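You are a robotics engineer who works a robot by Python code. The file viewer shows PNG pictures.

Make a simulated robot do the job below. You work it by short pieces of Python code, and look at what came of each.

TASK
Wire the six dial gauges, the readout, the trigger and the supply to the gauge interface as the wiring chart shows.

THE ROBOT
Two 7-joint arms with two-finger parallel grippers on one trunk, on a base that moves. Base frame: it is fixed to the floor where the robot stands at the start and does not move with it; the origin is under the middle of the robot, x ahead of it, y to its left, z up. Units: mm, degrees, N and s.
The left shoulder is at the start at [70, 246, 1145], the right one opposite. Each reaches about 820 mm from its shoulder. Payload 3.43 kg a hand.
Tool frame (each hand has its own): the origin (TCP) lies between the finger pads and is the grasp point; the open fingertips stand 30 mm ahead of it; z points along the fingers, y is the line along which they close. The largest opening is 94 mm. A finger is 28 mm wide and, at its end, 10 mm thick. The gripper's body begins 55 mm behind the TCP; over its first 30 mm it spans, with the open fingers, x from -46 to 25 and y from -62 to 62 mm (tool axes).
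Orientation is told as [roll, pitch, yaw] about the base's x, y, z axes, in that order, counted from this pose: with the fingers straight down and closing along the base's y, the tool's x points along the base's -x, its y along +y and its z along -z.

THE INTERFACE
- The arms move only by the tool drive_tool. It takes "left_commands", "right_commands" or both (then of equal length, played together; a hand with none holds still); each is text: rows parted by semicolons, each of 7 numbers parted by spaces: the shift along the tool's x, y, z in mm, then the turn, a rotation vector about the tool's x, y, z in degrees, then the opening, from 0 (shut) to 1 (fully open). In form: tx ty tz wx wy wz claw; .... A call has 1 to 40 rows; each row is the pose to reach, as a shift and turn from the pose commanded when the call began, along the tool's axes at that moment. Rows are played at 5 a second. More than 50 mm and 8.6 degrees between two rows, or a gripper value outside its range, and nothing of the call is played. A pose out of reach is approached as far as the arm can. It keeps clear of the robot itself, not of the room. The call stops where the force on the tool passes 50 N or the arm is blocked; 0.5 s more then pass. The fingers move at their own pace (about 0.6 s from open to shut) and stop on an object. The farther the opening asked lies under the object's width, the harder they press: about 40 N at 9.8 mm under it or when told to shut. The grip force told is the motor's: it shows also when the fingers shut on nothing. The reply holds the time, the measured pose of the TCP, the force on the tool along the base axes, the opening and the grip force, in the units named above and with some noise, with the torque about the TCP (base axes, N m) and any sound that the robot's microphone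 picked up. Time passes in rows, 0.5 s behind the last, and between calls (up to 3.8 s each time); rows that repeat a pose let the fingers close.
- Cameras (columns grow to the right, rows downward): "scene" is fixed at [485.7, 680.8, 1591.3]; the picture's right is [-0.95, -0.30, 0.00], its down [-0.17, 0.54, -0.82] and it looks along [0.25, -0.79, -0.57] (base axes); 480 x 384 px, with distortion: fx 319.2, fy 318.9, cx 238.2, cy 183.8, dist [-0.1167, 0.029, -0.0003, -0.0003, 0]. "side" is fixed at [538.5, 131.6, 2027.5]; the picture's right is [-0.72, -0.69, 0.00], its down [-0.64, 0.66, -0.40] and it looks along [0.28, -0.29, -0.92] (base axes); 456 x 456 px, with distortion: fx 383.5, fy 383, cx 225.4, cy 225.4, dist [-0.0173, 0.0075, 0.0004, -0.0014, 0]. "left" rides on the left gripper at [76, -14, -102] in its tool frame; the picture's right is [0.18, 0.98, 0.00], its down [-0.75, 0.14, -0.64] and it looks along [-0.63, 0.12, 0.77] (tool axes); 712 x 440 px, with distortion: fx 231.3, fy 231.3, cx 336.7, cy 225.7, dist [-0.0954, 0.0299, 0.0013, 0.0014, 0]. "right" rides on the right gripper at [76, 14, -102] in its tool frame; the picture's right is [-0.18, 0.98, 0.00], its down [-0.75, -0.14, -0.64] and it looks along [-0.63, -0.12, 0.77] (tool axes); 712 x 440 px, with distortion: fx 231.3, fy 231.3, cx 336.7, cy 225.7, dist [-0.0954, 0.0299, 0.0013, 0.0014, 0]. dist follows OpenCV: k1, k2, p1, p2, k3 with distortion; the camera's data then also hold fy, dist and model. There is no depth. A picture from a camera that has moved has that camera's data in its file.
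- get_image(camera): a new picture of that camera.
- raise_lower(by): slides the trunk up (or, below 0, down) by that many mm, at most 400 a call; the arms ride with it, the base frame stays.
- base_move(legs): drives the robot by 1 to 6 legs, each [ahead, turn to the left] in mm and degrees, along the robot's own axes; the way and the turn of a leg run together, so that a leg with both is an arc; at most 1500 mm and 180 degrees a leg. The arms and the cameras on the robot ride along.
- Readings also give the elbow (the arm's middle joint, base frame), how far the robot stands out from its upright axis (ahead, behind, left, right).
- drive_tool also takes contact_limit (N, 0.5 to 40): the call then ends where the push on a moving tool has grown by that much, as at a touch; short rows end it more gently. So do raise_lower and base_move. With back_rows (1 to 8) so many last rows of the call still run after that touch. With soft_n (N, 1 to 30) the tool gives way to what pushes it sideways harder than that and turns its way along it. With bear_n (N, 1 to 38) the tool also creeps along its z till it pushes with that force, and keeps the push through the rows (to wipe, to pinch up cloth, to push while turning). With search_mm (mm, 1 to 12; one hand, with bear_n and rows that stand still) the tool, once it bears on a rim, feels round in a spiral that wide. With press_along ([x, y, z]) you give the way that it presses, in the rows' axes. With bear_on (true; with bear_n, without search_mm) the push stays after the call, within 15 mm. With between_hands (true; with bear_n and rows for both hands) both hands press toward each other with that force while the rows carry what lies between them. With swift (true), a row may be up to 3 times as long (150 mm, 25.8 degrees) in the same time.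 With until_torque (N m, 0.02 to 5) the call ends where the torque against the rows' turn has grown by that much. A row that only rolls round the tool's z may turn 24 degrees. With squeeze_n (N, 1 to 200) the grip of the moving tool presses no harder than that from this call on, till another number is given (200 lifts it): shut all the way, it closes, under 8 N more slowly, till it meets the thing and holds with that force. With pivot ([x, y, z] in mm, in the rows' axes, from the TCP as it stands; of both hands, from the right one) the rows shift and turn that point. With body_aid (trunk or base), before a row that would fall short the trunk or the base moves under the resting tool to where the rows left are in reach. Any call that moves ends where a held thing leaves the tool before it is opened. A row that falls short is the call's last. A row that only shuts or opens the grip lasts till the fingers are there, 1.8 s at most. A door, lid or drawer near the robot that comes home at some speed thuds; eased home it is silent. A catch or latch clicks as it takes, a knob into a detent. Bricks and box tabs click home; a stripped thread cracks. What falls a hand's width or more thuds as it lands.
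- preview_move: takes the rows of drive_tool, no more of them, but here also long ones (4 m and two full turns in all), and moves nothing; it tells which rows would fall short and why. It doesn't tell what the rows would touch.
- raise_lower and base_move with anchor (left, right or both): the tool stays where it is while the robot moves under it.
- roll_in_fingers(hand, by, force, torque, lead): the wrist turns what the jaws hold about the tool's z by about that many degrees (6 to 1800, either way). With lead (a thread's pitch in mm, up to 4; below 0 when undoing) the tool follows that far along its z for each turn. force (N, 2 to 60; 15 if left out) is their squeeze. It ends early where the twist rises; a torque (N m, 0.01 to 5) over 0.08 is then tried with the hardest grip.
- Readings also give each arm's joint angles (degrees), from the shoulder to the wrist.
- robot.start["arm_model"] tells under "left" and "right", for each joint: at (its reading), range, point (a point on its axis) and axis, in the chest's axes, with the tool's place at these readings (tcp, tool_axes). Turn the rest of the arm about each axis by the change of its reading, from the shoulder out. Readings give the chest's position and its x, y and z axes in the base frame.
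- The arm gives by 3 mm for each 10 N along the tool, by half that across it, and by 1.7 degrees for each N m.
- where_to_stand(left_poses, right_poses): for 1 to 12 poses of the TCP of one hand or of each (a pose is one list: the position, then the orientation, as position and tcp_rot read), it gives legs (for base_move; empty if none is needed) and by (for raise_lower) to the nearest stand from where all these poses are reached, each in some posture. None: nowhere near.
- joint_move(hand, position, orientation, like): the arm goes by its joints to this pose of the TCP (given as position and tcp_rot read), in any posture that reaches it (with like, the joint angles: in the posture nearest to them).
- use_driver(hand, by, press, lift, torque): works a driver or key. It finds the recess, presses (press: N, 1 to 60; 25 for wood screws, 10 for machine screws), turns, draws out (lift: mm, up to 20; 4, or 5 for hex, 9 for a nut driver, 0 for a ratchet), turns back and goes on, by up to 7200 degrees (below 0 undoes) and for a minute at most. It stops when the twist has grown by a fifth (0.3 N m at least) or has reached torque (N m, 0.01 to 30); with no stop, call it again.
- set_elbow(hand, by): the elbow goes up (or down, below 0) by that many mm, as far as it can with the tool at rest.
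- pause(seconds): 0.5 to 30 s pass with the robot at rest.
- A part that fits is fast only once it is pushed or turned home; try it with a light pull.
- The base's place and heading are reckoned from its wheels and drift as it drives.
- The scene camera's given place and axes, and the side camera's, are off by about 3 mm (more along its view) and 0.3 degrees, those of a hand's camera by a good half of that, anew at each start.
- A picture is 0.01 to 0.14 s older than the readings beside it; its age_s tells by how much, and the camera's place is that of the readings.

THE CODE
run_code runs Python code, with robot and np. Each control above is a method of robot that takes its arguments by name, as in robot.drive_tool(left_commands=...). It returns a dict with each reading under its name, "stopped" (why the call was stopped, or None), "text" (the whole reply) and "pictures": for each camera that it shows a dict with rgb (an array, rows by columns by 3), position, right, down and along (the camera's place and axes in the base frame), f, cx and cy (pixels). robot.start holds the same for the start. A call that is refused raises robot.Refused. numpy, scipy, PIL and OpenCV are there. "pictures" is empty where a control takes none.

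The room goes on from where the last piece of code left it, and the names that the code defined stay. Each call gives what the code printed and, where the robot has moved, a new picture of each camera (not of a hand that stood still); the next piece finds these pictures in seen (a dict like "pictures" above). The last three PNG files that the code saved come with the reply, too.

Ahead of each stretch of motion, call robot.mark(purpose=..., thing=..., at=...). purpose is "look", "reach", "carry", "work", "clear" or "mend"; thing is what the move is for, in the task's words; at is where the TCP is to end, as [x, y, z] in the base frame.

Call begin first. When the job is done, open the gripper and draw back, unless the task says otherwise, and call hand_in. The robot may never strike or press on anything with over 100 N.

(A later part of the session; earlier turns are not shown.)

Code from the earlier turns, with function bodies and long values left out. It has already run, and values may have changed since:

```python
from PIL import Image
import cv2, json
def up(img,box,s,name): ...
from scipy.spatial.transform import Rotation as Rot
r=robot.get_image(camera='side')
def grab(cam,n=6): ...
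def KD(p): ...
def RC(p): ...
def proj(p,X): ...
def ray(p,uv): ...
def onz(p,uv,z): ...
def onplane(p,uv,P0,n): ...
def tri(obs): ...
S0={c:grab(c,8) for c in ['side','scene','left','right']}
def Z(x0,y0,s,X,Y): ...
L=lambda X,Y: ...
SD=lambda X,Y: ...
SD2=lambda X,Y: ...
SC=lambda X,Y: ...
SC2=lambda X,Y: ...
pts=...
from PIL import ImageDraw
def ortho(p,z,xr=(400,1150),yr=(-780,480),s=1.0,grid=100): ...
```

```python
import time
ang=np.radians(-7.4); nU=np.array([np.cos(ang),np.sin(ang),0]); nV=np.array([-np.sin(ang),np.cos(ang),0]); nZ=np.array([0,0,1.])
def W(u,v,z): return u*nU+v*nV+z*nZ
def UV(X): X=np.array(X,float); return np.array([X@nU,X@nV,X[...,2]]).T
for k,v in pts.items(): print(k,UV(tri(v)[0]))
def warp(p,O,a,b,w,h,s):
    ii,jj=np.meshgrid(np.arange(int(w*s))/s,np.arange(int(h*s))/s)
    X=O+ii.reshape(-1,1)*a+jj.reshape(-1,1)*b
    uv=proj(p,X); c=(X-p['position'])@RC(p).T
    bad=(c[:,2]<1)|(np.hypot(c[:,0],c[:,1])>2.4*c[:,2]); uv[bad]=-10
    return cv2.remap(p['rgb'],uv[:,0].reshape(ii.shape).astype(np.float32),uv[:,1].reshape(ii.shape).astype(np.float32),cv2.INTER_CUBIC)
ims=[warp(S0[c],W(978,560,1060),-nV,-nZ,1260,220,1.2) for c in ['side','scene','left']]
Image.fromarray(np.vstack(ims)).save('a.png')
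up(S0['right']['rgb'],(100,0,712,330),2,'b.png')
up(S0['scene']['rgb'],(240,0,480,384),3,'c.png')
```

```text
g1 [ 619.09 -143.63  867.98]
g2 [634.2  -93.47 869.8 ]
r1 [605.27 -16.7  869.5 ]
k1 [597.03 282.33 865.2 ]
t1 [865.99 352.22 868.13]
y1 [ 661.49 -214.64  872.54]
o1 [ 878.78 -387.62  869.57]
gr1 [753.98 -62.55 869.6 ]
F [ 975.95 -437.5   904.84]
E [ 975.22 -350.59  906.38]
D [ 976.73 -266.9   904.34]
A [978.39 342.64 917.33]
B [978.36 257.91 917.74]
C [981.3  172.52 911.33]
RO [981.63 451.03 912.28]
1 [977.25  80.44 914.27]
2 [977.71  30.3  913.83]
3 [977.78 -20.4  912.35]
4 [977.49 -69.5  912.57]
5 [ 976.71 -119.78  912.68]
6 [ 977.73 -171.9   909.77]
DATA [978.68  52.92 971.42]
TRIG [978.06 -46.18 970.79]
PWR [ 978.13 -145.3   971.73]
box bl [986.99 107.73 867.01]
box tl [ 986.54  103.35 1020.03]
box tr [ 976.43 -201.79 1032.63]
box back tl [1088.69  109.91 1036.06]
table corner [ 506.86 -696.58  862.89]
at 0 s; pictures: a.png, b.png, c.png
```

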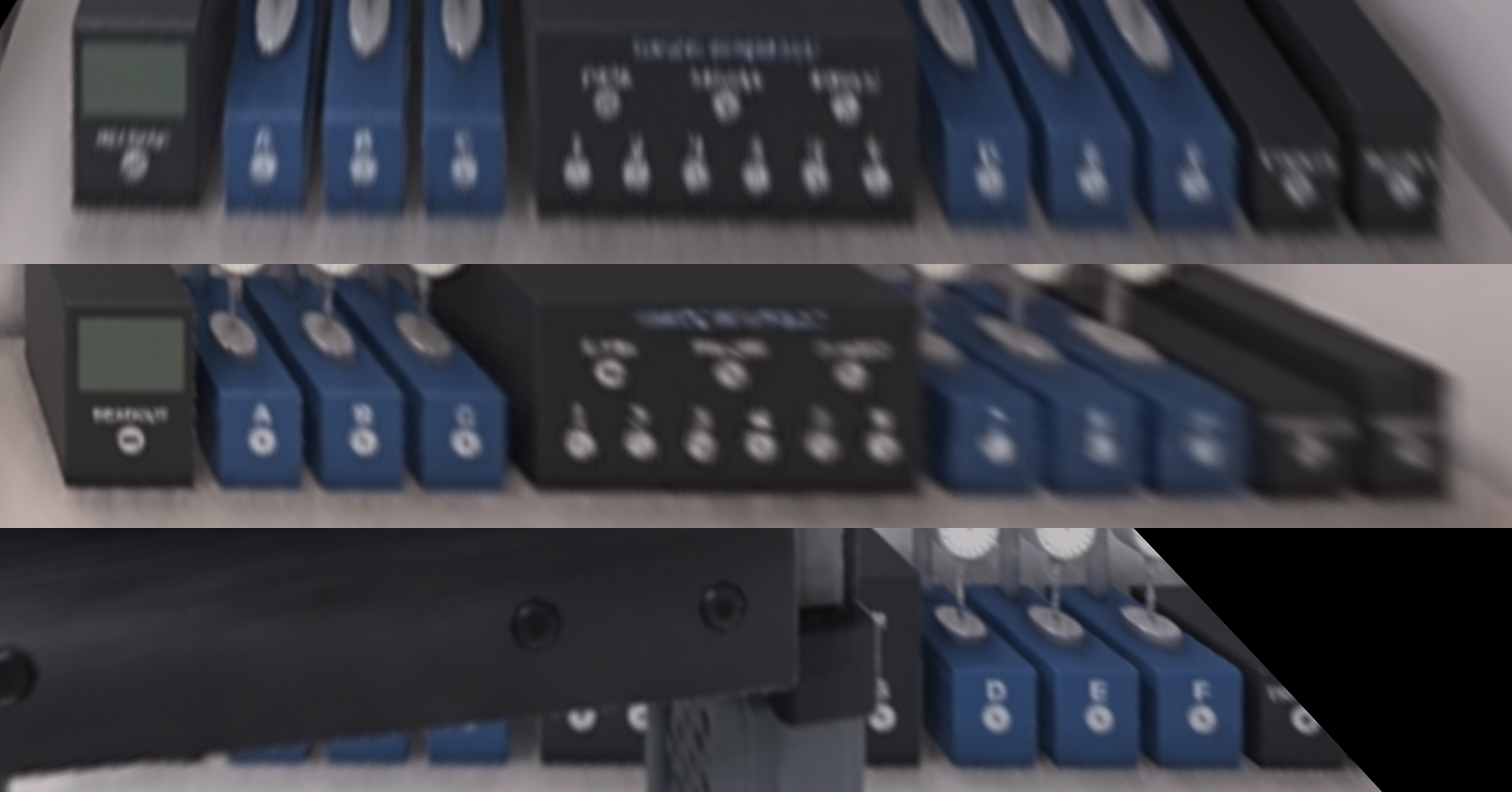

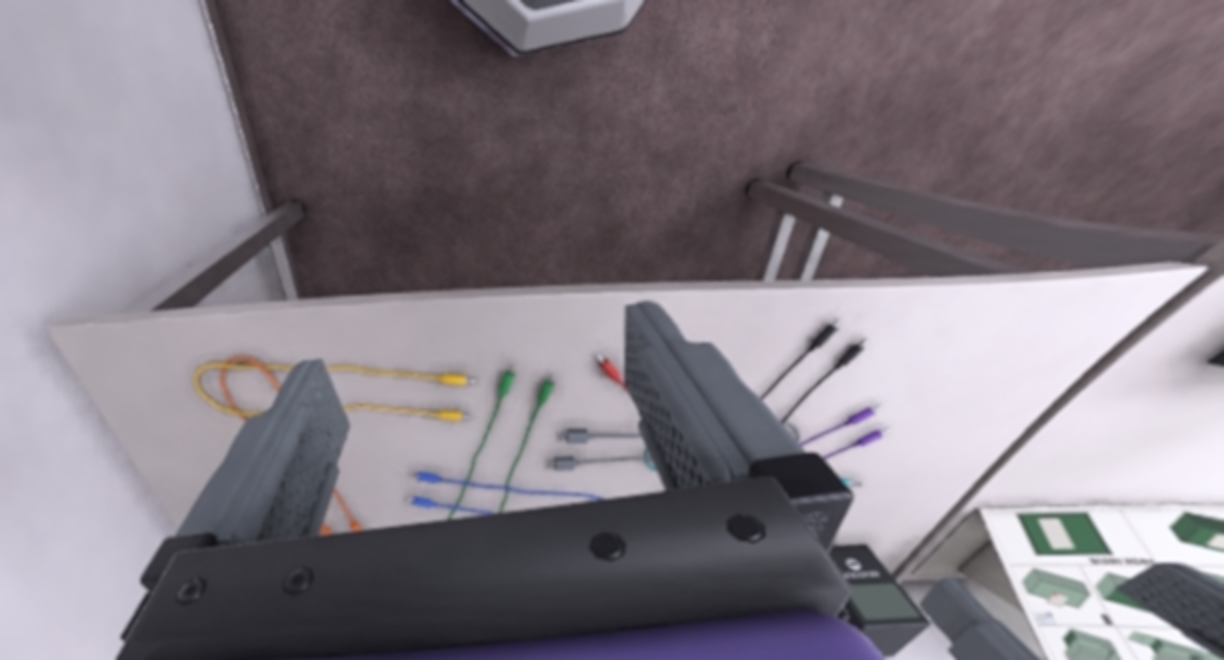

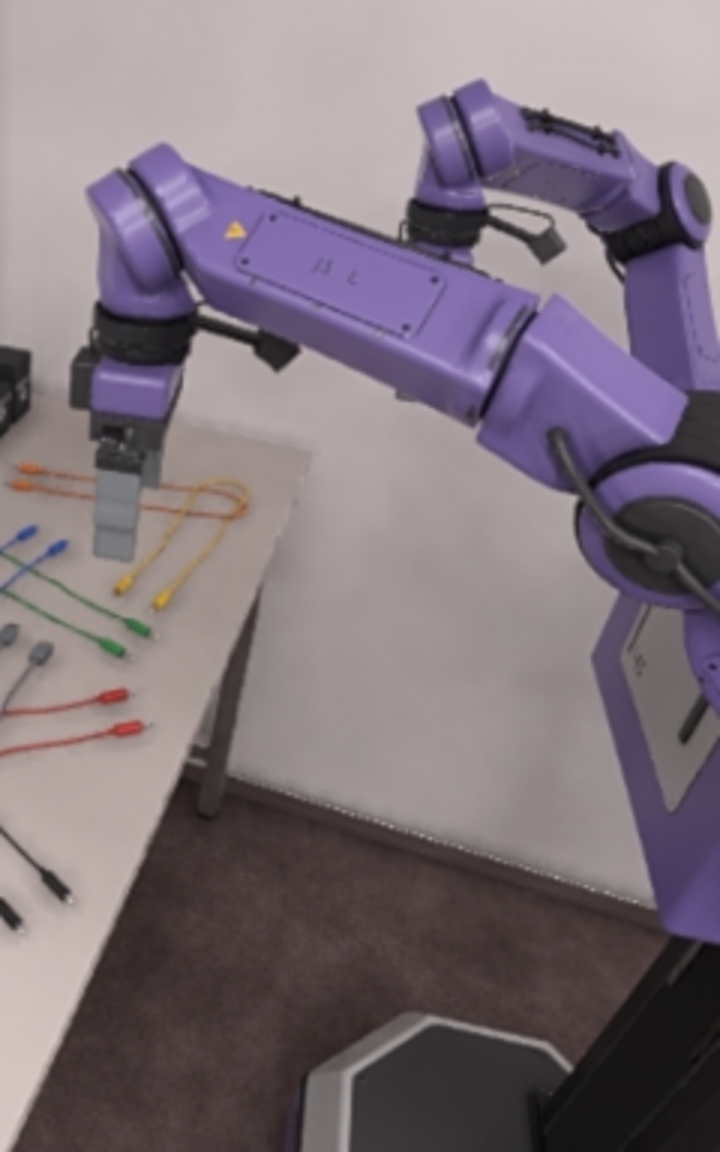

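```python
for uv in [Z(240,0,3,595,657),Z(240,0,3,668,935),Z(240,0,3,625,595),Z(240,0,3,720,940)]:
    print([onplane(S0['scene'],uv,[0,y,0],np.array([0,1.,0])) for y in (-170,-100,0)])
print('base', onz(S0['right'],Z(100,0,2,518,52),50),onz(S0['right'],Z(100,0,2,628,25),50), onz(S0['right'],Z(100,0,2,518,52),150))
print('legs',[UV(onz(S0['right'],Z(100,0,2,*q),0)) for q in [(298,210),(752,187),(793,172)]])
print('wall',[UV(onz(S0['right'],Z(100,0,2,*q),0)) for q in [(270,200),(207,0),(240,100)]])
print('edge',[UV(onz(S0['right'],Z(100,0,2,*q),863)) for q in [(50,325),(400,292),(800,278),(1203,265),(170,520)]])
print('wallscene',[UV(onz(S0['scene'],Z(240,0,3,*q),0)) for q in [(240,790),(650,930)]])
AM=robot.start['arm_model']
def rotv(a,t):
    a=np.asarray(a,float);K=np.array([[0,-a[2],a[1]],[a[2],0,-a[0]],[-a[1],a[0],0]])
    return np.eye(3)+np.sin(t)*K+(1-np.cos(t))*K@K
MOD={h:dict(at=np.array(m['at']),P=np.array(m['point']),A=np.array(m['axis'])/np.linalg.norm(m['axis'],axis=1)[:,None],tcp=np.array(m['tcp']),R=np.array(m['tool_axes']).T,rng=np.array(m['range'])) for h,m in AM.items()}
def fk(h,q,full=False):
    m=MOD[h];R=np.eye(3);t=np.zeros(3);Ps=[];As=[]
    for i in range(7):
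        Ps.append(R@m['P'][i]+t);As.append(R@m['A'][i])
        Ri=rotv(m['A'][i],np.radians(q[i]-m['at'][i]))
        t=R@(m['P'][i]-Ri@m['P'][i])+t;R=R@Ri
    p=R@m['tcp']+t;Rt=R@m['R']
    return (p,Rt,np.array(Ps),np.array(As)) if full else (p,Rt)
R0=np.diag([-1.,1,-1])
def rpy2R(r): return Rot.from_euler('xyz',r,degrees=True).as_matrix()@R0
def R2rpy(R): return Rot.from_matrix(R@R0).as_euler('xyz',degrees=True)
for h in MOD:
    m=MOD[h];print(h,np.linalg.norm(m['P'][3]-m['P'][1]),np.linalg.norm(m['P'][5]-m['P'][3]),np.linalg.norm(m['tcp']-m['P'][5]))
    for q in ([0,0,0,2,0,0,0],[90,0,0,2,0,0,0],[90,0,0,90,0,0,0],[0,90,0,2,0,0,0]):
        p,R,Ps,As=fk(h,q,True);print(q,Ps[3],Ps[5],p,R[:,0])
print(robot.where_to_stand(left_poses=[list(W(950,450,935))+[0,-30,-7.4],list(W(950,30,935))+[0,-30,-7.4]],right_poses=[list(W(950,-605,935))+[0,-30,-7.4],list(W(950,-70,935))+[0,-30,-7.4]]))
```

```text
[array([ 122.9 , -170.  ,  983.34]), array([ 152.75, -100.  , 1033.36]), array([ 195.39,    0.  , 1104.82])]
[array([-105.26, -170.  ,  591.22]), array([ -56.64, -100.  ,  673.5 ]), array([ 12.82,   0.  , 791.05])]
[array([ 121.36, -170.  , 1061.93]), array([ 151.34, -100.  , 1105.48]), array([ 194.16,    0.  , 1167.7 ])]
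[array([-162.46, -170.  ,  601.61]), array([-109.13, -100.  ,  683.04]), array([-32.95,   0.  , 799.36])]
base [242.67 -97.16  50.  ] [237.39 143.57  50.  ] [ 246.07 -105.36  150.  ]
legs [array([ 556.36, -661.51,    0.  ]), array([558.4 , 569.17,   0.  ]), array([524.05, 669.76,   0.  ])]
wall [array([ 524.44, -731.73,    0.  ]), array([ 116.09, -744.61,    0.  ]), array([ 295.74, -736.69,    0.  ])]
edge [array([ 496.98, -687.52,  863.  ]), array([ 492.47, -256.77,  863.  ]), array([494.23, 185.28, 863.  ]), array([506.5 , 601.33, 863.  ]), array([ 844.27, -703.69,  863.  ])]
wallscene [array([ 507.81, -759.55,    0.  ]), array([-330.41, -724.68,    0.  ])]
left 291.04250548674156 335.80948467844087 190.00002631578766
[0, 0, 0, 2, 0, 0, 0] [  40.13  246.3  -289.44] [  58.14  246.27 -624.77] [  51.56  246.28 -814.65] [-1.    0.    0.03]
[90, 0, 0, 2, 0, 0, 0] [359.33 246.33 -29.58] [694.66 246.33 -11.57] [884.55 246.36 -18.15] [-0.03 -0.   -1.  ]
[90, 0, 0, 90, 0, 0, 0] [359.33 246.33 -29.58] [ 389.03  246.3  -364.07] [ 389.08  246.33 -554.07] [-1.  0. -0.]
[0, 90, 0, 2, 0, 0, 0] [ 40.08 535.92  -0.01] [ 58.02 871.25  -0.05] [  51.41 1061.14   -0.03] [-1.   -0.03 -0.  ]
right 291.05210873656284 335.7963817553727 190.00005263157166
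[0, 0, 0, 2, 0, 0, 0] [  40.09 -246.15 -289.42] [  58.08 -246.26 -624.73] [  51.52 -246.3  -814.62] [-1.    0.    0.03]
[90, 0, 0, 2, 0, 0, 0] [ 359.33 -246.13  -29.6 ] [ 694.64 -246.2   -11.61] [ 884.53 -246.22  -18.17] [-0.03  0.   -1.  ]
[90, 0, 0, 90, 0, 0, 0] [ 359.33 -246.13  -29.6 ] [ 389.01 -246.22 -364.08] [ 389.08 -246.26 -554.08] [-1.  0. -0.]
[0, 90, 0, 2, 0, 0, 0] [  40.05 -535.73    0.07] [  58.   -871.05    0.17] [   51.41 -1060.93     0.21] [-1.    0.03 -0.  ]
{'stopped': None, 'text': 'legs: [[0.0, -11.3], [382.4, 0.0], [0.0, 11.3]]\nby: 0.0', 'legs': [[0.0, -11.3], [382.4, 0.0], [0.0, 11.3]], 'by': 0.0, 'pictures': {}}
at 0 s; pictures: scene, side
```

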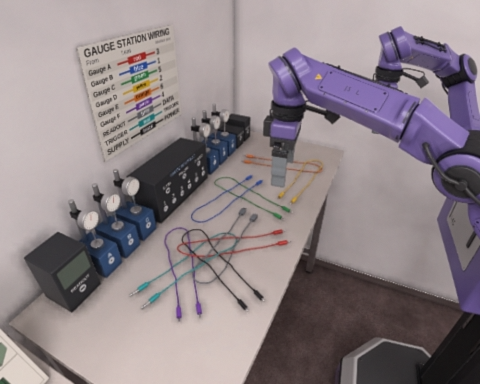

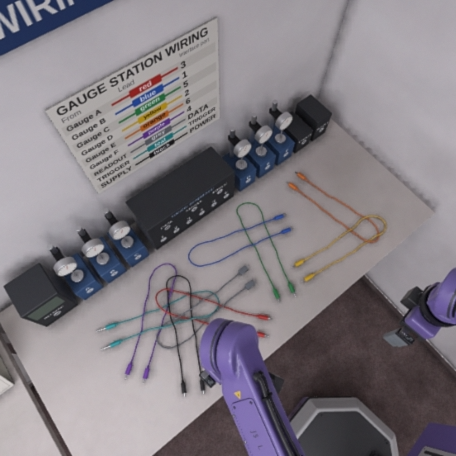

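```python
def wrap(a): return (a+180)%360-180
def dec3(R,a1,a2,a3):
    # R=rot(a1,t1)rot(a2,t2)rot(a3,t3)
    c=a1@R@a3; A=a1@a3-(a1@a2)*(a2@a3); B=a1@np.cross(a2,a3); C=c-(a1@a2)*(a2@a3)
    r=np.hypot(A,B)
    if abs(C)>r: return []
    out=[]
    for s in (1,-1):
        t2=np.arctan2(B,A)+s*np.arccos(C/r); R2=rotv(a2,t2)
        def sp1(a,p,q):
            p=p-a*(a@p);q=q-a*(a@q);return np.arctan2(a@np.cross(p,q),p@q)
        t1=sp1(a1,R2@a3,R@a3); t3=-sp1(a3,R2.T@a1,R.T@a1)
        out.append(np.degrees([t1,t2,t3]))
    return out
def iks(h,p,R,psis=np.arange(-180,180,6)):
    m=MOD[h];S=m['P'][1];E=m['P'][3];Wr=m['P'][5];A=m['A']
    Rr=R@m['R'].T; w=p-Rr@(m['tcp']-Wr); d=np.linalg.norm(w-S)
    a=A[3];x=Wr-E;y=S-E
    xp=x-a*(a@x);yp=y-a*(a@y);dp2=d*d-(a@(x-y))**2
    c=(xp@xp+yp@yp-dp2)/(2*np.linalg.norm(xp)*np.linalg.norm(yp))
    if abs(c)>1: return []
    t0=np.arctan2(a@np.cross(xp,yp),xp@yp); out=[]
    for s in (1,-1):
        t4=t0+s*np.arccos(c); q4=wrap(m['at'][3]+np.degrees(t4))
        if not m['rng'][3,0]<=q4<=m['rng'][3,1] or q4<12: continue
        R4=rotv(a,t4); w0=E+R4@x-S; w1=(w-S)/d
        Ra=Rot.align_vectors([w1],[w0/np.linalg.norm(w0)])[0].as_matrix()
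        for ps in psis:
            R123=rotv(w1,np.radians(ps))@Ra
            for t in dec3(R123,A[0],A[1],A[2]):
                q1=wrap(t+m['at'][:3])
                if np.any(q1<m['rng'][:3,0]) or np.any(q1>m['rng'][:3,1]): continue
                for t2 in dec3((R123@R4).T@Rr,A[4],A[5],A[6]):
                    q2=wrap(t2+m['at'][4:])
                    if np.any(q2<m['rng'][4:,0]) or np.any(q2>m['rng'][4:,1]): continue
                    out.append(np.r_[q1,q4,q2])
    return out
def margin(h,q): r=MOD[h]['rng']; return np.minimum(q-r[:,0],r[:,1]-q).min()
def toolR(yaw,tilt,roll=0): return Rot.from_euler('z',yaw,degrees=True).as_matrix()@Rot.from_euler('x',roll,degrees=True).as_matrix()@Rot.from_euler('y',-tilt,degrees=True).as_matrix()@R0
def chest(u,v,hd,z): return W(u,v,z),Rot.from_euler('z',hd-7.4,degrees=True).as_matrix()
def best(h,p,R,ch):
    c,Rc=ch;res={}
    for q in iks(h,Rc.T@(p-c),Rc.T@R):
        _,_,Ps,_=fk(h,q,True);el=Rc@Ps[3]+c
        sg=1 if h=='left' else -1
        if UV(el)[1]<-660 or Ps[3][1]*sg<170 or (el[2]<960 and UV(el)[0]>430): continue
        k='+' if q[5]>0 else '-';mg=margin(h,q)
        if k not in res or mg>res[k][0]: res[k]=(mg,q,el)
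    return res
plugs={'red':[(598,-94,-150),(570,-50,-150)],'blue':[(779,-376,-108),(731,-355,-108)],'green':[(595,-222,157),(617,-174,157)],'yellow':[(630,-298,78),(578,-285,78)],
'orange':[(823,-498,0),(827,-550,0)],'purple':[(775,279,120),(732,251,120)],'grey':[(741,-159,-93),(694,-139,-95)],'teal':[(906,238,65),(858,260,65)],'black':[(627,203,145),(594,162,145)]}
socks={'RO':(451,910),'A':(343,910),'B':(258,910),'C':(173,910),'1':(80,910),'2':(30,910),'3':(-20,910),'4':(-70,910),'5':(-120,910),'6':(-171,910),'D':(-267,910),'E':(-351,910),'F':(-437,910),'T':(-522,910),'S':(-608,910),'DATA':(53,970),'TRIG':(-46,970),'PWR':(-145,970)}
def table(ch,tilt=25):
    for k,l in plugs.items():
        s=k.ljust(8)
        for (x,y,yaw) in l:
            for h in ('left','right'):
                r=best(h,np.array([x,y,895.]),toolR(yaw,tilt),ch)
                s+=' | '+(h[0]+' '+' '.join(f"{b}{v[0]:.0f}(j7 {v[1][6]:.0f})" for b,v in r.items())).ljust(32)
        print(s)
    for k,(v,z) in socks.items():
        s=k.ljust(8)
        for h in ('left','right'):
            r=best(h,W(950,v,z+27),toolR(-7.4,tilt),ch)
            s+=' | '+(h[0]+' '+' '.join(f"{b}{v[0]:.0f}(j7 {v[1][6]:.0f})" for b,v in r.items())).ljust(32)
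        print(s)
t=time.time();table(chest(310,-75,0,1200));print(time.time()-t)
```

```text
red      | l +20(j7 68) -20(j7 -29)         | r +25(j7 9) -25(j7 -77)          | l +11(j7 60) -11(j7 -28)         | r +17(j7 13) -17(j7 -73)        
blue     | l                                | r +52(j7 -56) -20(j7 -152)       | l +20(j7 127) -20(j7 -13)        | r +45(j7 -39) -26(j7 -146)      
green    | l +28(j7 31) -28(j7 -67)         | r -27(j7 -116) +27(j7 54)        | l +37(j7 30) -37(j7 -72)         | r -35(j7 -87) +35(j7 62)        
yellow   | l                                | r +11(j7 6) -11(j7 -158)         | l                                | r +2(j7 -10) -2(j7 165)         
orange   | l                                | r +34(j7 -138) -44(j7 54)        | l                                | r +35(j7 98) -50(j7 40)         
purple   | l +44(j7 -65) -30(j7 140)        | r                                | l +32(j7 -61) -24(j7 141)        | r                               
grey     | l +35(j7 133) -37(j7 3)          | r +25(j7 -69) -25(j7 -144)       | l +26(j7 131) -26(j7 6)          | r +24(j7 -57) -24(j7 -134)      
teal     | l +57(j7 -102) -47(j7 123)       | r                                | l +45(j7 -102) -41(j7 124)       | r                               
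black    | l +15(j7 -21) -15(j7 -121)       | r                                | l +8(j7 -16) -8(j7 -109)         | r                               
RO       | l +34(j7 102) -58(j7 14)         | r                               
A        | l +26(j7 112) -67(j7 36)         | r                               
B        | l +20(j7 125) -60(j7 53)         | r                               
C        | l -58(j7 66) +32(j7 -140)        | r                               
1        | l -57(j7 77) +42(j7 -130)        | r                               
2        | l -50(j7 82) +42(j7 -130)        | r                               
3        | l -42(j7 85) +39(j7 -132)        | r +21(j7 -143) -21(j7 86)       
4        | l -33(j7 87) +33(j7 -139)        | r +31(j7 -140) -31(j7 87)       
5        | l +23(j7 -144) -23(j7 86)        | r +38(j7 -133) -40(j7 85)       
6        | l                                | r +41(j7 -131) -49(j7 82)       
D        | l                                | r +39(j7 -133) -59(j7 73)       
E        | l                                | r +28(j7 -144) -58(j7 59)       
F        | l                                | r +23(j7 121) -62(j7 46)        
T        | l                                | r +29(j7 110) -71(j7 30)        
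S        | l                                | r +34(j7 101) -56(j7 -5)        
DATA     | l +37(j7 -135) -55(j7 81)        | r                               
TRIG     | l -39(j7 87) +36(j7 -136)        | r +28(j7 -142) -28(j7 88)       
PWR      | l +19(j7 -145) -19(j7 87)        | r +38(j7 -134) -46(j7 85)       
2.6116888523101807
at 0 s; pictures: none, as the robot has not moved
```

```python
def mg(h,p,R,ch):
    r=best(h,p,R,ch); return max([v[0] for v in r.values()],default=-1)
def pl(k,i,tilt=25): x,y,yaw=plugs[k][i]; return np.array([x,y,895.]),toolR(yaw,tilt)
def so(k,tilt=25): v,z=socks[k]; return W(953,v,z+27),toolR(-7.4,tilt)
for ub,vb in [(330,-75),(330,0),(330,60),(350,20)]:
  for hd in (0,15,25,35):
    ch=chest(ub,vb,hd,1200)
    print(ub,vb,hd,'R',[int(mg('right',*pl(k,i),ch)) for k in('purple','teal','black') for i in (0,1)],[int(mg('right',*so(k),ch)) for k in ('4','F','T','S')],
      'Rother',[int(mg('right',*pl(k,i),ch)) for k in('yellow','orange','blue','green') for i in (0,1)],
      'L',[int(mg('left',*so(k),ch)) for k in ('RO','A','C','1','3','4','PWR')],[int(mg('left',*pl(k,i),ch)) for k in('red','blue','green','grey') for i in (0,1)])
```

```text
330 -75 0 R [-1, -1, -1, -1, -1, -1] [33, 57, 65, 62] Rother [7, -1, 39, 44, 50, 39, 22, 31] L [63, 62, 53, 55, 44, 35, 21] [16, 7, -1, 21, 28, 37, 32, 22]
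330 -75 15 R [-1, -1, -1, -1, -1, -1] [52, 43, 51, 53] Rother [-1, -1, 27, 33, 34, 24, 9, 17] L [35, 57, 44, 33, 17, -1, -1] [29, 19, -1, -1, -1, 19, 39, 36]
330 -75 25 R [-1, -1, -1, -1, -1, 21] [40, 37, 44, 55] Rother [-1, -1, 21, 28, 25, 16, 1, 8] L [-1, 32, 24, -1, -1, -1, -1] [37, 28, -1, -1, -1, -1, 26, 33]
330 -75 35 R [-1, 22, 17, 17, 28, 35] [30, 34, 46, 63] Rother [-1, -1, 19, 26, 17, 8, -1, 0] L [-1, -1, -1, -1, -1, -1, -1] [25, 35, -1, -1, -1, -1, -1, 21]
330 0 0 R [-1, -1, -1, -1, -1, -1] [46, 64, 64, 41] Rother [8, -1, 44, 52, 46, 35, 17, 23] L [66, 55, 54, 48, 30, 20, -1] [24, 14, -1, -1, -1, 23, 41, 30]
330 0 15 R [-1, -1, -1, -1, 15, 24] [43, 51, 53, 56] Rother [-1, -1, 33, 41, 31, 21, 4, 10] L [53, 53, 35, 21, -1, -1, -1] [35, 26, -1, -1, -1, -1, 26, 33]
330 0 25 R [13, 23, 19, 19, 29, 36] [33, 44, 53, 59] Rother [-1, -1, 29, 38, 23, 13, -1, 2] L [21, 31, 15, -1, -1, -1, -1] [24, 33, -1, -1, -1, -1, -1, 20]
330 0 35 R [32, 39, 39, 37, 42, 32] [24, 44, 60, 57] Rother [-1, -1, 28, 38, 17, 7, -1, -1] L [-1, -1, -1, -1, -1, -1, -1] [-1, 23, -1, -1, -1, -1, -1, -1]
330 60 0 R [-1, -1, -1, -1, -1, 18] [56, 69, 50, -1] Rother [11, 2, 50, 60, 46, 33, 15, 19] L [59, 53, 53, 38, 18, -1, -1] [33, 22, -1, -1, -1, -1, 36, 39]
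330 60 15 R [-1, 21, 15, 16, 28, 35] [39, 52, 55, 30] Rother [3, -1, 40, 48, 31, 20, 3, 7] L [56, 48, 27, -1, -1, -1, -1] [23, 33, -1, -1, -1, -1, 15, 21]
330 60 25 R [29, 36, 35, 33, 40, 28] [30, 49, 60, 34] Rother [1, -1, 37, 48, 24, 14, -1, -1] L [33, 27, -1, -1, -1, -1, -1] [-1, 22, -1, -1, -1, -1, -1, -1]
330 60 35 R [45, 46, 52, 50, 31, 20] [22, 55, 66, 27] Rother [2, -1, 37, 49, 19, 9, -1, -1] L [-1, -1, -1, -1, -1, -1, -1] [-1, -1, -1, -1, -1, -1, -1, -1]
350 20 0 R [-1, -1, -1, -1, -1, -1] [52, 61, 66, 43] Rother [5, -1, 41, 49, 41, 30, 12, 18] L [57, 49, 50, 47, 29, 18, -1] [24, 13, -1, -1, -1, 19, 40, 29]
350 20 15 R [-1, -1, -1, -1, 19, 27] [37, 49, 49, 56] Rother [-1, -1, 31, 40, 27, 16, 0, 5] L [62, 55, 36, 22, -1, -1, -1] [32, 25, -1, -1, -1, -1, 24, 30]
350 20 25 R [20, 28, 26, 25, 31, 35] [27, 44, 54, 58] Rother [-1, -1, 28, 37, 19, 9, -1, -1] L [40, 36, 18, -1, -1, -1, -1] [21, 31, -1, -1, -1, -1, -1, 19]
350 20 35 R [37, 43, 44, 41, 38, 26] [19, 44, 61, 55] Rother [-1, -1, 28, 38, 14, 4, -1, -1] L [-1, -1, -1, -1, -1, -1, -1] [-1, 21, -1, -1, -1, -1, -1, -1]
at 0 s; pictures: none, as the robot has not moved
```

```python
for z in (1200,1250):
 for ub,vb in [(280,0),(300,0),(320,0),(300,-30),(320,30)]:
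  for hd in (-10,0,35,42):
    ch=chest(ub,vb,hd,z)
    if hd>0: print(z,ub,vb,hd,'R',[int(mg('right',*pl(k,i),ch)) for k in('purple','teal','black') for i in (0,1)],[int(mg('right',*so(k),ch)) for k in ('4','F','TRIG','PWR','T','S')])
    else: print(z,ub,vb,hd,'R',[int(mg('right',*pl(k,i),ch)) for k in('yellow','orange','blue','green') for i in (0,1)],[int(mg('right',*so(k),ch)) for k in ('B','C','1','2','5','6','D','E')],
      'L',[int(mg('left',*so(k),ch)) for k in ('RO','A','C','1','3','4','5')],[int(mg('left',*pl(k,i),ch)) for k in('red','blue','green','grey') for i in (0,1)])
```

```text
1200 280 0 -10 R [26, 15, 68, 63, 43, 48, 37, 44] [-1, -1, -1, -1, 27, 34, 45, 51] L [70, 59, 56, 59, 42, 32, 20] [24, 13, -1, 16, 25, 35, 41, 30]
1200 280 0 0 R [17, 7, 56, 65, 57, 47, 27, 33] [-1, -1, -1, 20, 47, 54, 65, 69] L [58, 70, 54, 41, 22, -1, -1] [33, 22, -1, -1, -1, 21, 44, 40]
1200 280 0 35 R [31, 40, 36, 36, 45, 36] [35, 54, 34, 31, 64, 41]
1200 280 0 42 R [45, 52, 51, 49, 41, 29] [30, 55, 29, 26, 67, 35]
1200 300 0 -10 R [22, 11, 62, 70, 46, 50, 32, 39] [-1, -1, -1, -1, 31, 39, 50, 56] L [64, 53, 50, 56, 45, 35, 24] [20, 10, -1, 18, 25, 35, 37, 26]
1200 300 0 0 R [13, 3, 51, 59, 54, 42, 23, 29] [-1, -1, -1, 24, 50, 57, 62, 65] L [66, 65, 57, 44, 26, 14, -1] [29, 19, -1, -1, -1, 22, 45, 36]
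1200 300 0 35 R [32, 40, 38, 37, 44, 34] [31, 50, 30, 26, 63, 48]
1200 300 0 42 R [45, 51, 52, 49, 39, 27] [25, 51, 24, 22, 69, 43]
1200 320 0 -10 R [18, 7, 57, 65, 49, 48, 28, 35] [-1, -1, -1, -1, 35, 42, 54, 61] L [59, 48, 45, 51, 47, 37, 27] [17, 7, -1, 20, 26, 36, 33, 23]
1200 320 0 0 R [10, 0, 46, 54, 49, 37, 19, 25] [-1, -1, 16, 27, 53, 57, 56, 59] L [69, 58, 57, 47, 29, 18, -1] [26, 15, -1, -1, -1, 22, 43, 32]
1200 320 0 35 R [32, 39, 39, 37, 43, 32] [26, 46, 25, 21, 62, 54]
1200 320 0 42 R [45, 51, 52, 49, 37, 26] [21, 47, 20, 17, 64, 50]
1200 300 -30 -10 R [21, 11, 60, 68, 43, 46, 34, 42] [-1, -1, -1, -1, 26, 34, 47, 55] L [69, 56, 50, 54, 50, 41, 31] [17, 7, 16, 25, 31, 41, 33, 23]
1200 300 -30 0 R [13, 3, 49, 56, 56, 43, 24, 32] [-1, -1, -1, 17, 45, 53, 62, 63] L [61, 67, 61, 49, 32, 22, -1] [26, 16, -1, -1, 18, 28, 44, 32]
1200 300 -30 35 R [24, 33, 30, 29, 38, 41] [32, 46, 32, 26, 59, 59]
1200 300 -30 42 R [38, 45, 45, 43, 46, 34] [27, 46, 26, 22, 62, 56]
1200 320 30 -10 R [19, 9, 60, 69, 52, 47, 27, 33] [-1, -1, -1, 14, 40, 46, 57, 62] L [55, 46, 46, 54, 41, 31, 19] [21, 11, -1, -1, 19, 30, 37, 27]
1200 320 30 0 R [11, 1, 49, 58, 48, 36, 17, 23] [-1, -1, 23, 33, 57, 56, 56, 61] L [65, 57, 56, 42, 23, -1, -1] [30, 19, -1, -1, -1, 16, 41, 36]
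1200 320 30 35 R [39, 46, 46, 44, 38, 26] [25, 51, 24, 21, 66, 42]
1200 320 30 42 R [51, 46, 58, 55, 31, 20] [20, 52, 18, 18, 69, 35]
1250 280 0 -10 R [31, 20, 65, 57, 41, 47, 41, 48] [-1, -1, -1, -1, 24, 32, 43, 47] L [67, 62, 60, 57, 40, 30, 17] [28, 19, -1, 13, 24, 34, 45, 34]
1250 280 0 0 R [22, 13, 61, 70, 57, 51, 31, 38] [-1, -1, -1, 17, 45, 52, 62, 65] L [54, 66, 52, 39, 19, -1, -1] [38, 27, -1, -1, -1, 19, 42, 45]
1250 280 0 35 R [28, 38, 32, 33, 44, 40] [39, 57, 36, 32, 65, 33]
1250 280 0 42 R [42, 50, 48, 46, 46, 34] [33, 59, 29, 28, 63, 26]
1250 300 0 -10 R [27, 17, 67, 64, 44, 49, 37, 44] [-1, -1, -1, -1, 29, 37, 48, 54] L [68, 57, 54, 60, 43, 33, 21] [25, 16, -1, 16, 24, 34, 41, 31]
1250 300 0 0 R [19, 9, 56, 64, 59, 46, 27, 34] [-1, -1, -1, 21, 48, 56, 65, 69] L [62, 68, 56, 42, 24, -1, -1] [34, 24, -1, -1, -1, 20, 44, 40]
1250 300 0 35 R [29, 38, 35, 34, 43, 39] [34, 54, 32, 28, 67, 43]
1250 300 0 42 R [42, 49, 49, 47, 44, 32] [29, 54, 26, 23, 68, 37]
1250 320 0 -10 R [23, 13, 61, 70, 48, 51, 33, 39] [-1, -1, -1, -1, 33, 41, 52, 59] L [62, 51, 49, 54, 45, 35, 25] [22, 13, -1, 18, 25, 35, 37, 27]
1250 320 0 0 R [15, 6, 51, 59, 54, 42, 24, 30] [-1, -1, 14, 25, 51, 59, 59, 63] L [69, 62, 59, 45, 27, 16, -1] [31, 20, -1, -1, -1, 21, 45, 37]
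1250 320 0 35 R [30, 38, 36, 35, 42, 37] [30, 50, 27, 23, 66, 50]
1250 320 0 42 R [43, 49, 50, 47, 42, 31] [25, 50, 22, 19, 68, 45]
1250 300 -30 -10 R [26, 16, 65, 68, 41, 45, 39, 44] [-1, -1, -1, -1, 24, 32, 45, 52] L [68, 59, 53, 57, 48, 39, 29] [22, 13, -1, 23, 30, 40, 38, 28]
1250 300 -30 0 R [18, 9, 53, 61, 56, 48, 29, 36] [-1, -1, -1, 14, 44, 51, 63, 67] L [57, 70, 59, 47, 30, 19, -1] [31, 21, -1, -1, 17, 26, 48, 37]
1250 300 -30 35 R [20, 31, 25, 26, 37, 44] [36, 49, 34, 28, 63, 54]
1250 300 -30 42 R [35, 43, 41, 40, 47, 38] [30, 49, 28, 24, 65, 51]
1250 320 30 -10 R [24, 14, 64, 67, 51, 52, 31, 37] [-1, -1, -1, -1, 38, 45, 55, 60] L [58, 50, 50, 57, 39, 29, 17] [26, 16, -1, -1, 18, 29, 41, 31]
1250 320 30 0 R [16, 7, 54, 63, 53, 41, 22, 28] [-1, -1, 21, 31, 56, 60, 60, 65] L [69, 60, 55, 40, 21, -1, -1] [35, 24, -1, -1, -1, 15, 39, 41]
1250 320 30 35 R [37, 44, 43, 41, 43, 31] [28, 55, 25, 23, 68, 35]
1250 320 30 42 R [49, 51, 56, 53, 36, 25] [24, 56, 20, 20, 65, 25]
at 0 s; pictures: none, as the robot has not moved
```

```python
def okq(h,q,ch):
    c,Rc=ch;_,_,Ps,_=fk(h,q,True);el=Rc@Ps[3]+c;sg=1 if h=='left' else -1
    return not(UV(el)[1]<-640 or Ps[3][1]*sg<140 or (el[2]<990 and UV(el)[0]>430))
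def dpath(h,poses,ch,q0=None,branch=-1,step=22):
    c,Rc=ch;prev=None;hist=[]
    for p,R in poses:
        Q=np.array([q for q in iks(h,Rc.T@(p-c),Rc.T@R,np.arange(-180,180,5)) if q[5]*branch>0 and okq(h,q,ch)])
        if len(Q)==0: return -1,None
        M=np.array([margin(h,q) for q in Q])
        if prev is None:
            V=M if q0 is None else np.where(np.abs(Q-q0).max(1)<step,M,-1); B=None; T=M.copy()
        else:
            D=np.abs(Q[:,None]-prev[0][None]).max(2); C=np.where(D<step,prev[1][None]+1e-4*(prev[2][None]-D),-2); B=C.argmax(1)
            V=np.minimum(M,np.where(C.max(1)>-1,prev[1][B],-2)); T=prev[2][B]+M-D[np.arange(len(Q)),B]
        prev=(Q,V,T);hist.append((Q,B))
    i=(prev[1]+1e-4*prev[2]).argmax();v=prev[1][i];out=[]
    for Q,B in hist[::-1]:
        out.append(Q[i]); 
        if B is not None: i=B[i]
    return v,np.array(out[::-1])
def carrytest(h,k,i,s,ch,tilt=25):
    x,y,yaw=plugs[k][i];p0=np.array([x,y,895.]);p1,_=so(s,tilt);res=[]
    for y0 in (yaw,yaw-360 if yaw>0 else yaw+360):
        if abs(y0)>235: continue
        n=max(10,int(abs(y0)/8))
        poses=[(p0+(p1-p0)*t+nZ*50*np.sin(np.pi*t),toolR(y0+(-7.4-y0)*t,tilt)) for t in np.linspace(0,1,n)]
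        res.append((y0,int(dpath(h,poses,ch)[0])))
    return res
t=time.time()
for hd in (-4,8):
  ch=chest(320,10,hd,1230);print('heading',hd)
  for a in [('right','orange',0,'6'),('right','orange',1,'E'),('right','yellow',0,'2'),('right','yellow',1,'D'),('right','green',0,'5'),('left','green',1,'C'),('right','green',1,'C'),('right','blue',0,'1'),('right','blue',1,'1'),('left','blue',1,'B'),('right','blue',1,'B'),('left','red',0,'3'),('left','red',1,'A'),('left','grey',0,'DATA'),('left','grey',1,'RO')]:
    print(a,carrytest(*a,ch))
for hd in (28,):
  ch=chest(320,10,hd,1230);print('heading',hd)
  for a in [('right','blue',0,'1'),('right','blue',1,'B'),('right','purple',1,'4'),('right','purple',0,'F'),('right','teal',0,'TRIG'),('right','teal',1,'T'),('right','black',0,'S'),('right','black',1,'PWR'),('right','grey',0,'DATA'),('left','grey',1,'RO')]:
    print(a,carrytest(*a,ch))
print(time.time()-t)
```

```text
heading -4
('right', 'orange', 0, '6') [(0, 50)]
('right', 'orange', 1, 'E') [(0, 59)]
('right', 'yellow', 0, '2') [(78, 16)]
('right', 'yellow', 1, 'D') [(78, 6)]
('right', 'green', 0, '5') [(157, 25), (-203, -2)]
('left', 'green', 1, 'C') [(157, -2), (-203, 25)]
('right', 'green', 1, 'C') [(157, -1), (-203, -1)]
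('right', 'blue', 0, '1') [(-108, 8)]
('right', 'blue', 1, '1') [(-108, 8)]
('left', 'blue', 1, 'B') [(-108, -1)]
('right', 'blue', 1, 'B') [(-108, -1)]
('left', 'red', 0, '3') [(-150, 26), (210, -2)]
('left', 'red', 1, 'A') [(-150, 12), (210, -2)]
('left', 'grey', 0, 'DATA') [(-93, 40)]
('left', 'grey', 1, 'RO') [(-95, 23)]
heading 8
('right', 'orange', 0, '6') [(0, 38)]
('right', 'orange', 1, 'E') [(0, 48)]
('right', 'yellow', 0, '2') [(78, 8)]
('right', 'yellow', 1, 'D') [(78, -1)]
('right', 'green', 0, '5') [(157, 14), (-203, -2)]
('left', 'green', 1, 'C') [(157, -2), (-203, 9)]
('right', 'green', 1, 'C') [(157, 9), (-203, -2)]
('right', 'blue', 0, '1') [(-108, 20)]
('right', 'blue', 1, '1') [(-108, 16)]
('left', 'blue', 1, 'B') [(-108, -1)]
('right', 'blue', 1, 'B') [(-108, -1)]
('left', 'red', 0, '3') [(-150, 10), (210, -1)]
('left', 'red', 1, 'A') [(-150, 23), (210, -2)]
('left', 'grey', 0, 'DATA') [(-93, 27)]
('left', 'grey', 1, 'RO') [(-95, 35)]
heading 28
('right', 'blue', 0, '1') [(-108, 23)]
('right', 'blue', 1, 'B') [(-108, 15)]
('right', 'purple', 1, '4') [(120, 25)]
('right', 'purple', 0, 'F') [(120, -2)]
('right', 'teal', 0, 'TRIG') [(65, 26)]
('right', 'teal', 1, 'T') [(65, -2)]
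('right', 'black', 0, 'S') [(145, 2), (-215, -2)]
('right', 'black', 1, 'PWR') [(145, 7), (-215, -2)]
('right', 'grey', 0, 'DATA') [(-93, 7)]
('left', 'grey', 1, 'RO') [(-95, -1)]
63.23090195655823
at 0 s; pictures: none, as the robot has not moved
```

```python
ST=dict(robot.start)
def upd(r,show=True):
    global ST
    for k,v in r.items():
        if k not in('pictures',): ST[k]=v
    if show: print(r['text'])
    return r
robot.mark(purpose='reach',thing='red lead',at=[881,-168,1240])
r=upd(robot.raise_lower(by=100,anchor='both'))
r=upd(robot.base_move(legs=[[125,-17.4],[195,0]]))
```

```text
time: 2.0
left_position: [573.6, 84.0, 1240.3]
left_tcp_rot: [0.0, 0.1, 0.1]
left_contact_force: [-0.3, -0.3, -0.1]
left_wrist_torque: [0.01, -0.01, 0.02]
left_gripper_width: 93.8
left_grasp_force: 0.1
left_joint angles: [143.7, -6.3, 20.7, 63.9, 21.6, -95.9, 50.7]
left_elbow: [263.0, 203.2, 1456.9]
right_position: [363.2, -219.3, 1257.0]
right_tcp_rot: [0.0, -0.1, 0.0]
right_contact_force: [-1.3, 0.1, 0.3]
right_wrist_torque: [0.05, -0.02, -0.01]
right_gripper_width: 94.0
right_grasp_force: 0.0
right_joint angles: [162.1, 55.3, 48.8, 121.9, -11.3, -112.8, 89.9]
right_elbow: [141.9, -472.9, 1414.9]
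trunk travel left (down, up): [-825.0, 15.0]
robot x, y, heading: [1.8, -2.3, 0.0]
stands out: [635.0, 272.0, 309.0, 549.0]
chest position: [0.8, -0.3, 1244.1]
chest axes: [[1.0, 0.0, 0.0], [0.0, 1.0, 0.0001], [0.0, -0.0001, 1.0]]
time: 5.3
left_position: [876.3, -165.7, 1241.6]
left_tcp_rot: [-0.1, 0.0, -17.4]
left_contact_force: [-1.1, 0.1, -0.1]
left_wrist_torque: [-0.01, 0.0, -0.01]
left_gripper_width: 93.8
left_grasp_force: 0.0
left_joint angles: [143.8, -6.3, 20.7, 64.0, 21.7, -95.9, 50.7]
left_elbow: [615.4, 44.0, 1459.2]
right_position: [585.7, -393.0, 1258.0]
right_tcp_rot: [0.0, -0.1, -17.3]
right_contact_force: [-0.6, 1.1, 0.3]
right_wrist_torque: [0.04, -0.03, 0.0]
right_gripper_width: 94.0
right_grasp_force: 0.1
right_joint angles: [162.3, 55.2, 48.7, 121.8, -11.1, -112.9, 89.9]
right_elbow: [301.7, -567.6, 1414.1]
trunk travel left (down, up): [-824.0, 16.0]
robot x, y, heading: [304.7, -75.5, -17.3]
stands out: [632.0, 272.0, 309.0, 548.0]
chest position: [303.8, -76.2, 1244.9]
chest axes: [[0.9549, -0.2969, 0.0012], [0.2969, 0.9549, 0.0], [-0.0012, 0.0004, 1.0]]
at 5 s; pictures: scene, right, left, side
```

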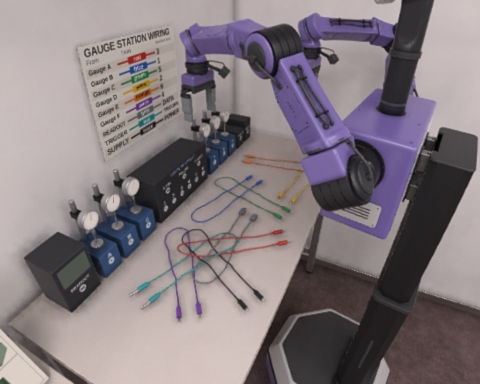

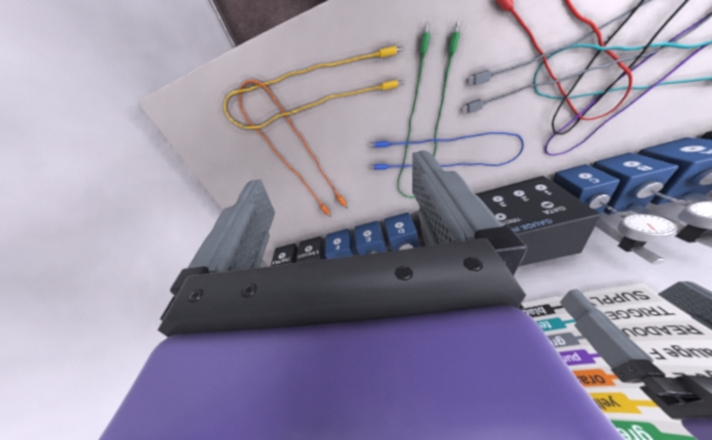

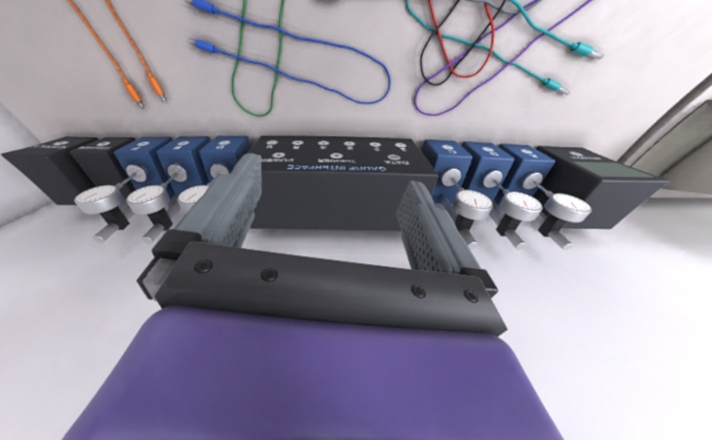

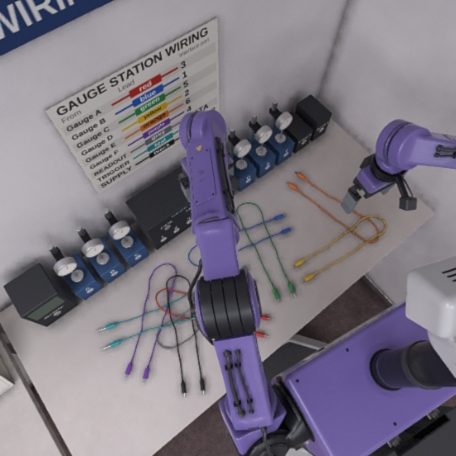

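```python
S1={c:grab(c,8) for c in ['side','scene','left','right']}
def upr(img,box,s,name,flip=True,sharp=0):
    x0,y0,x1,y1=[int(b) for b in box]
    a=img[y0:y1,x0:x1].astype(np.float32)
    a=cv2.resize(a,None,fx=s,fy=s,interpolation=cv2.INTER_CUBIC)
    if sharp: a=a+sharp*(a-cv2.GaussianBlur(a,(0,0),1.0*s))
    a=np.clip(a,0,255).astype(np.uint8)
    if flip: a=a[::-1,::-1]
    if name: Image.fromarray(a).save(name)
    return a
upr(S1['right']['f32'],(480,0,712,170),6,'a.png',sharp=1)
upr(S1['left']['f32'],(390,0,620,130),6,'b.png',sharp=1)
a=upr(S1['left']['f32'],(0,70,290,200),5,None,sharp=1); b=upr(S1['left']['f32'],(230,70,520,200),5,None,sharp=1)
Image.fromarray(np.vstack([a,b])).save('c.png')
```

```text
at 5 s; pictures: a.png, b.png, c.png
```

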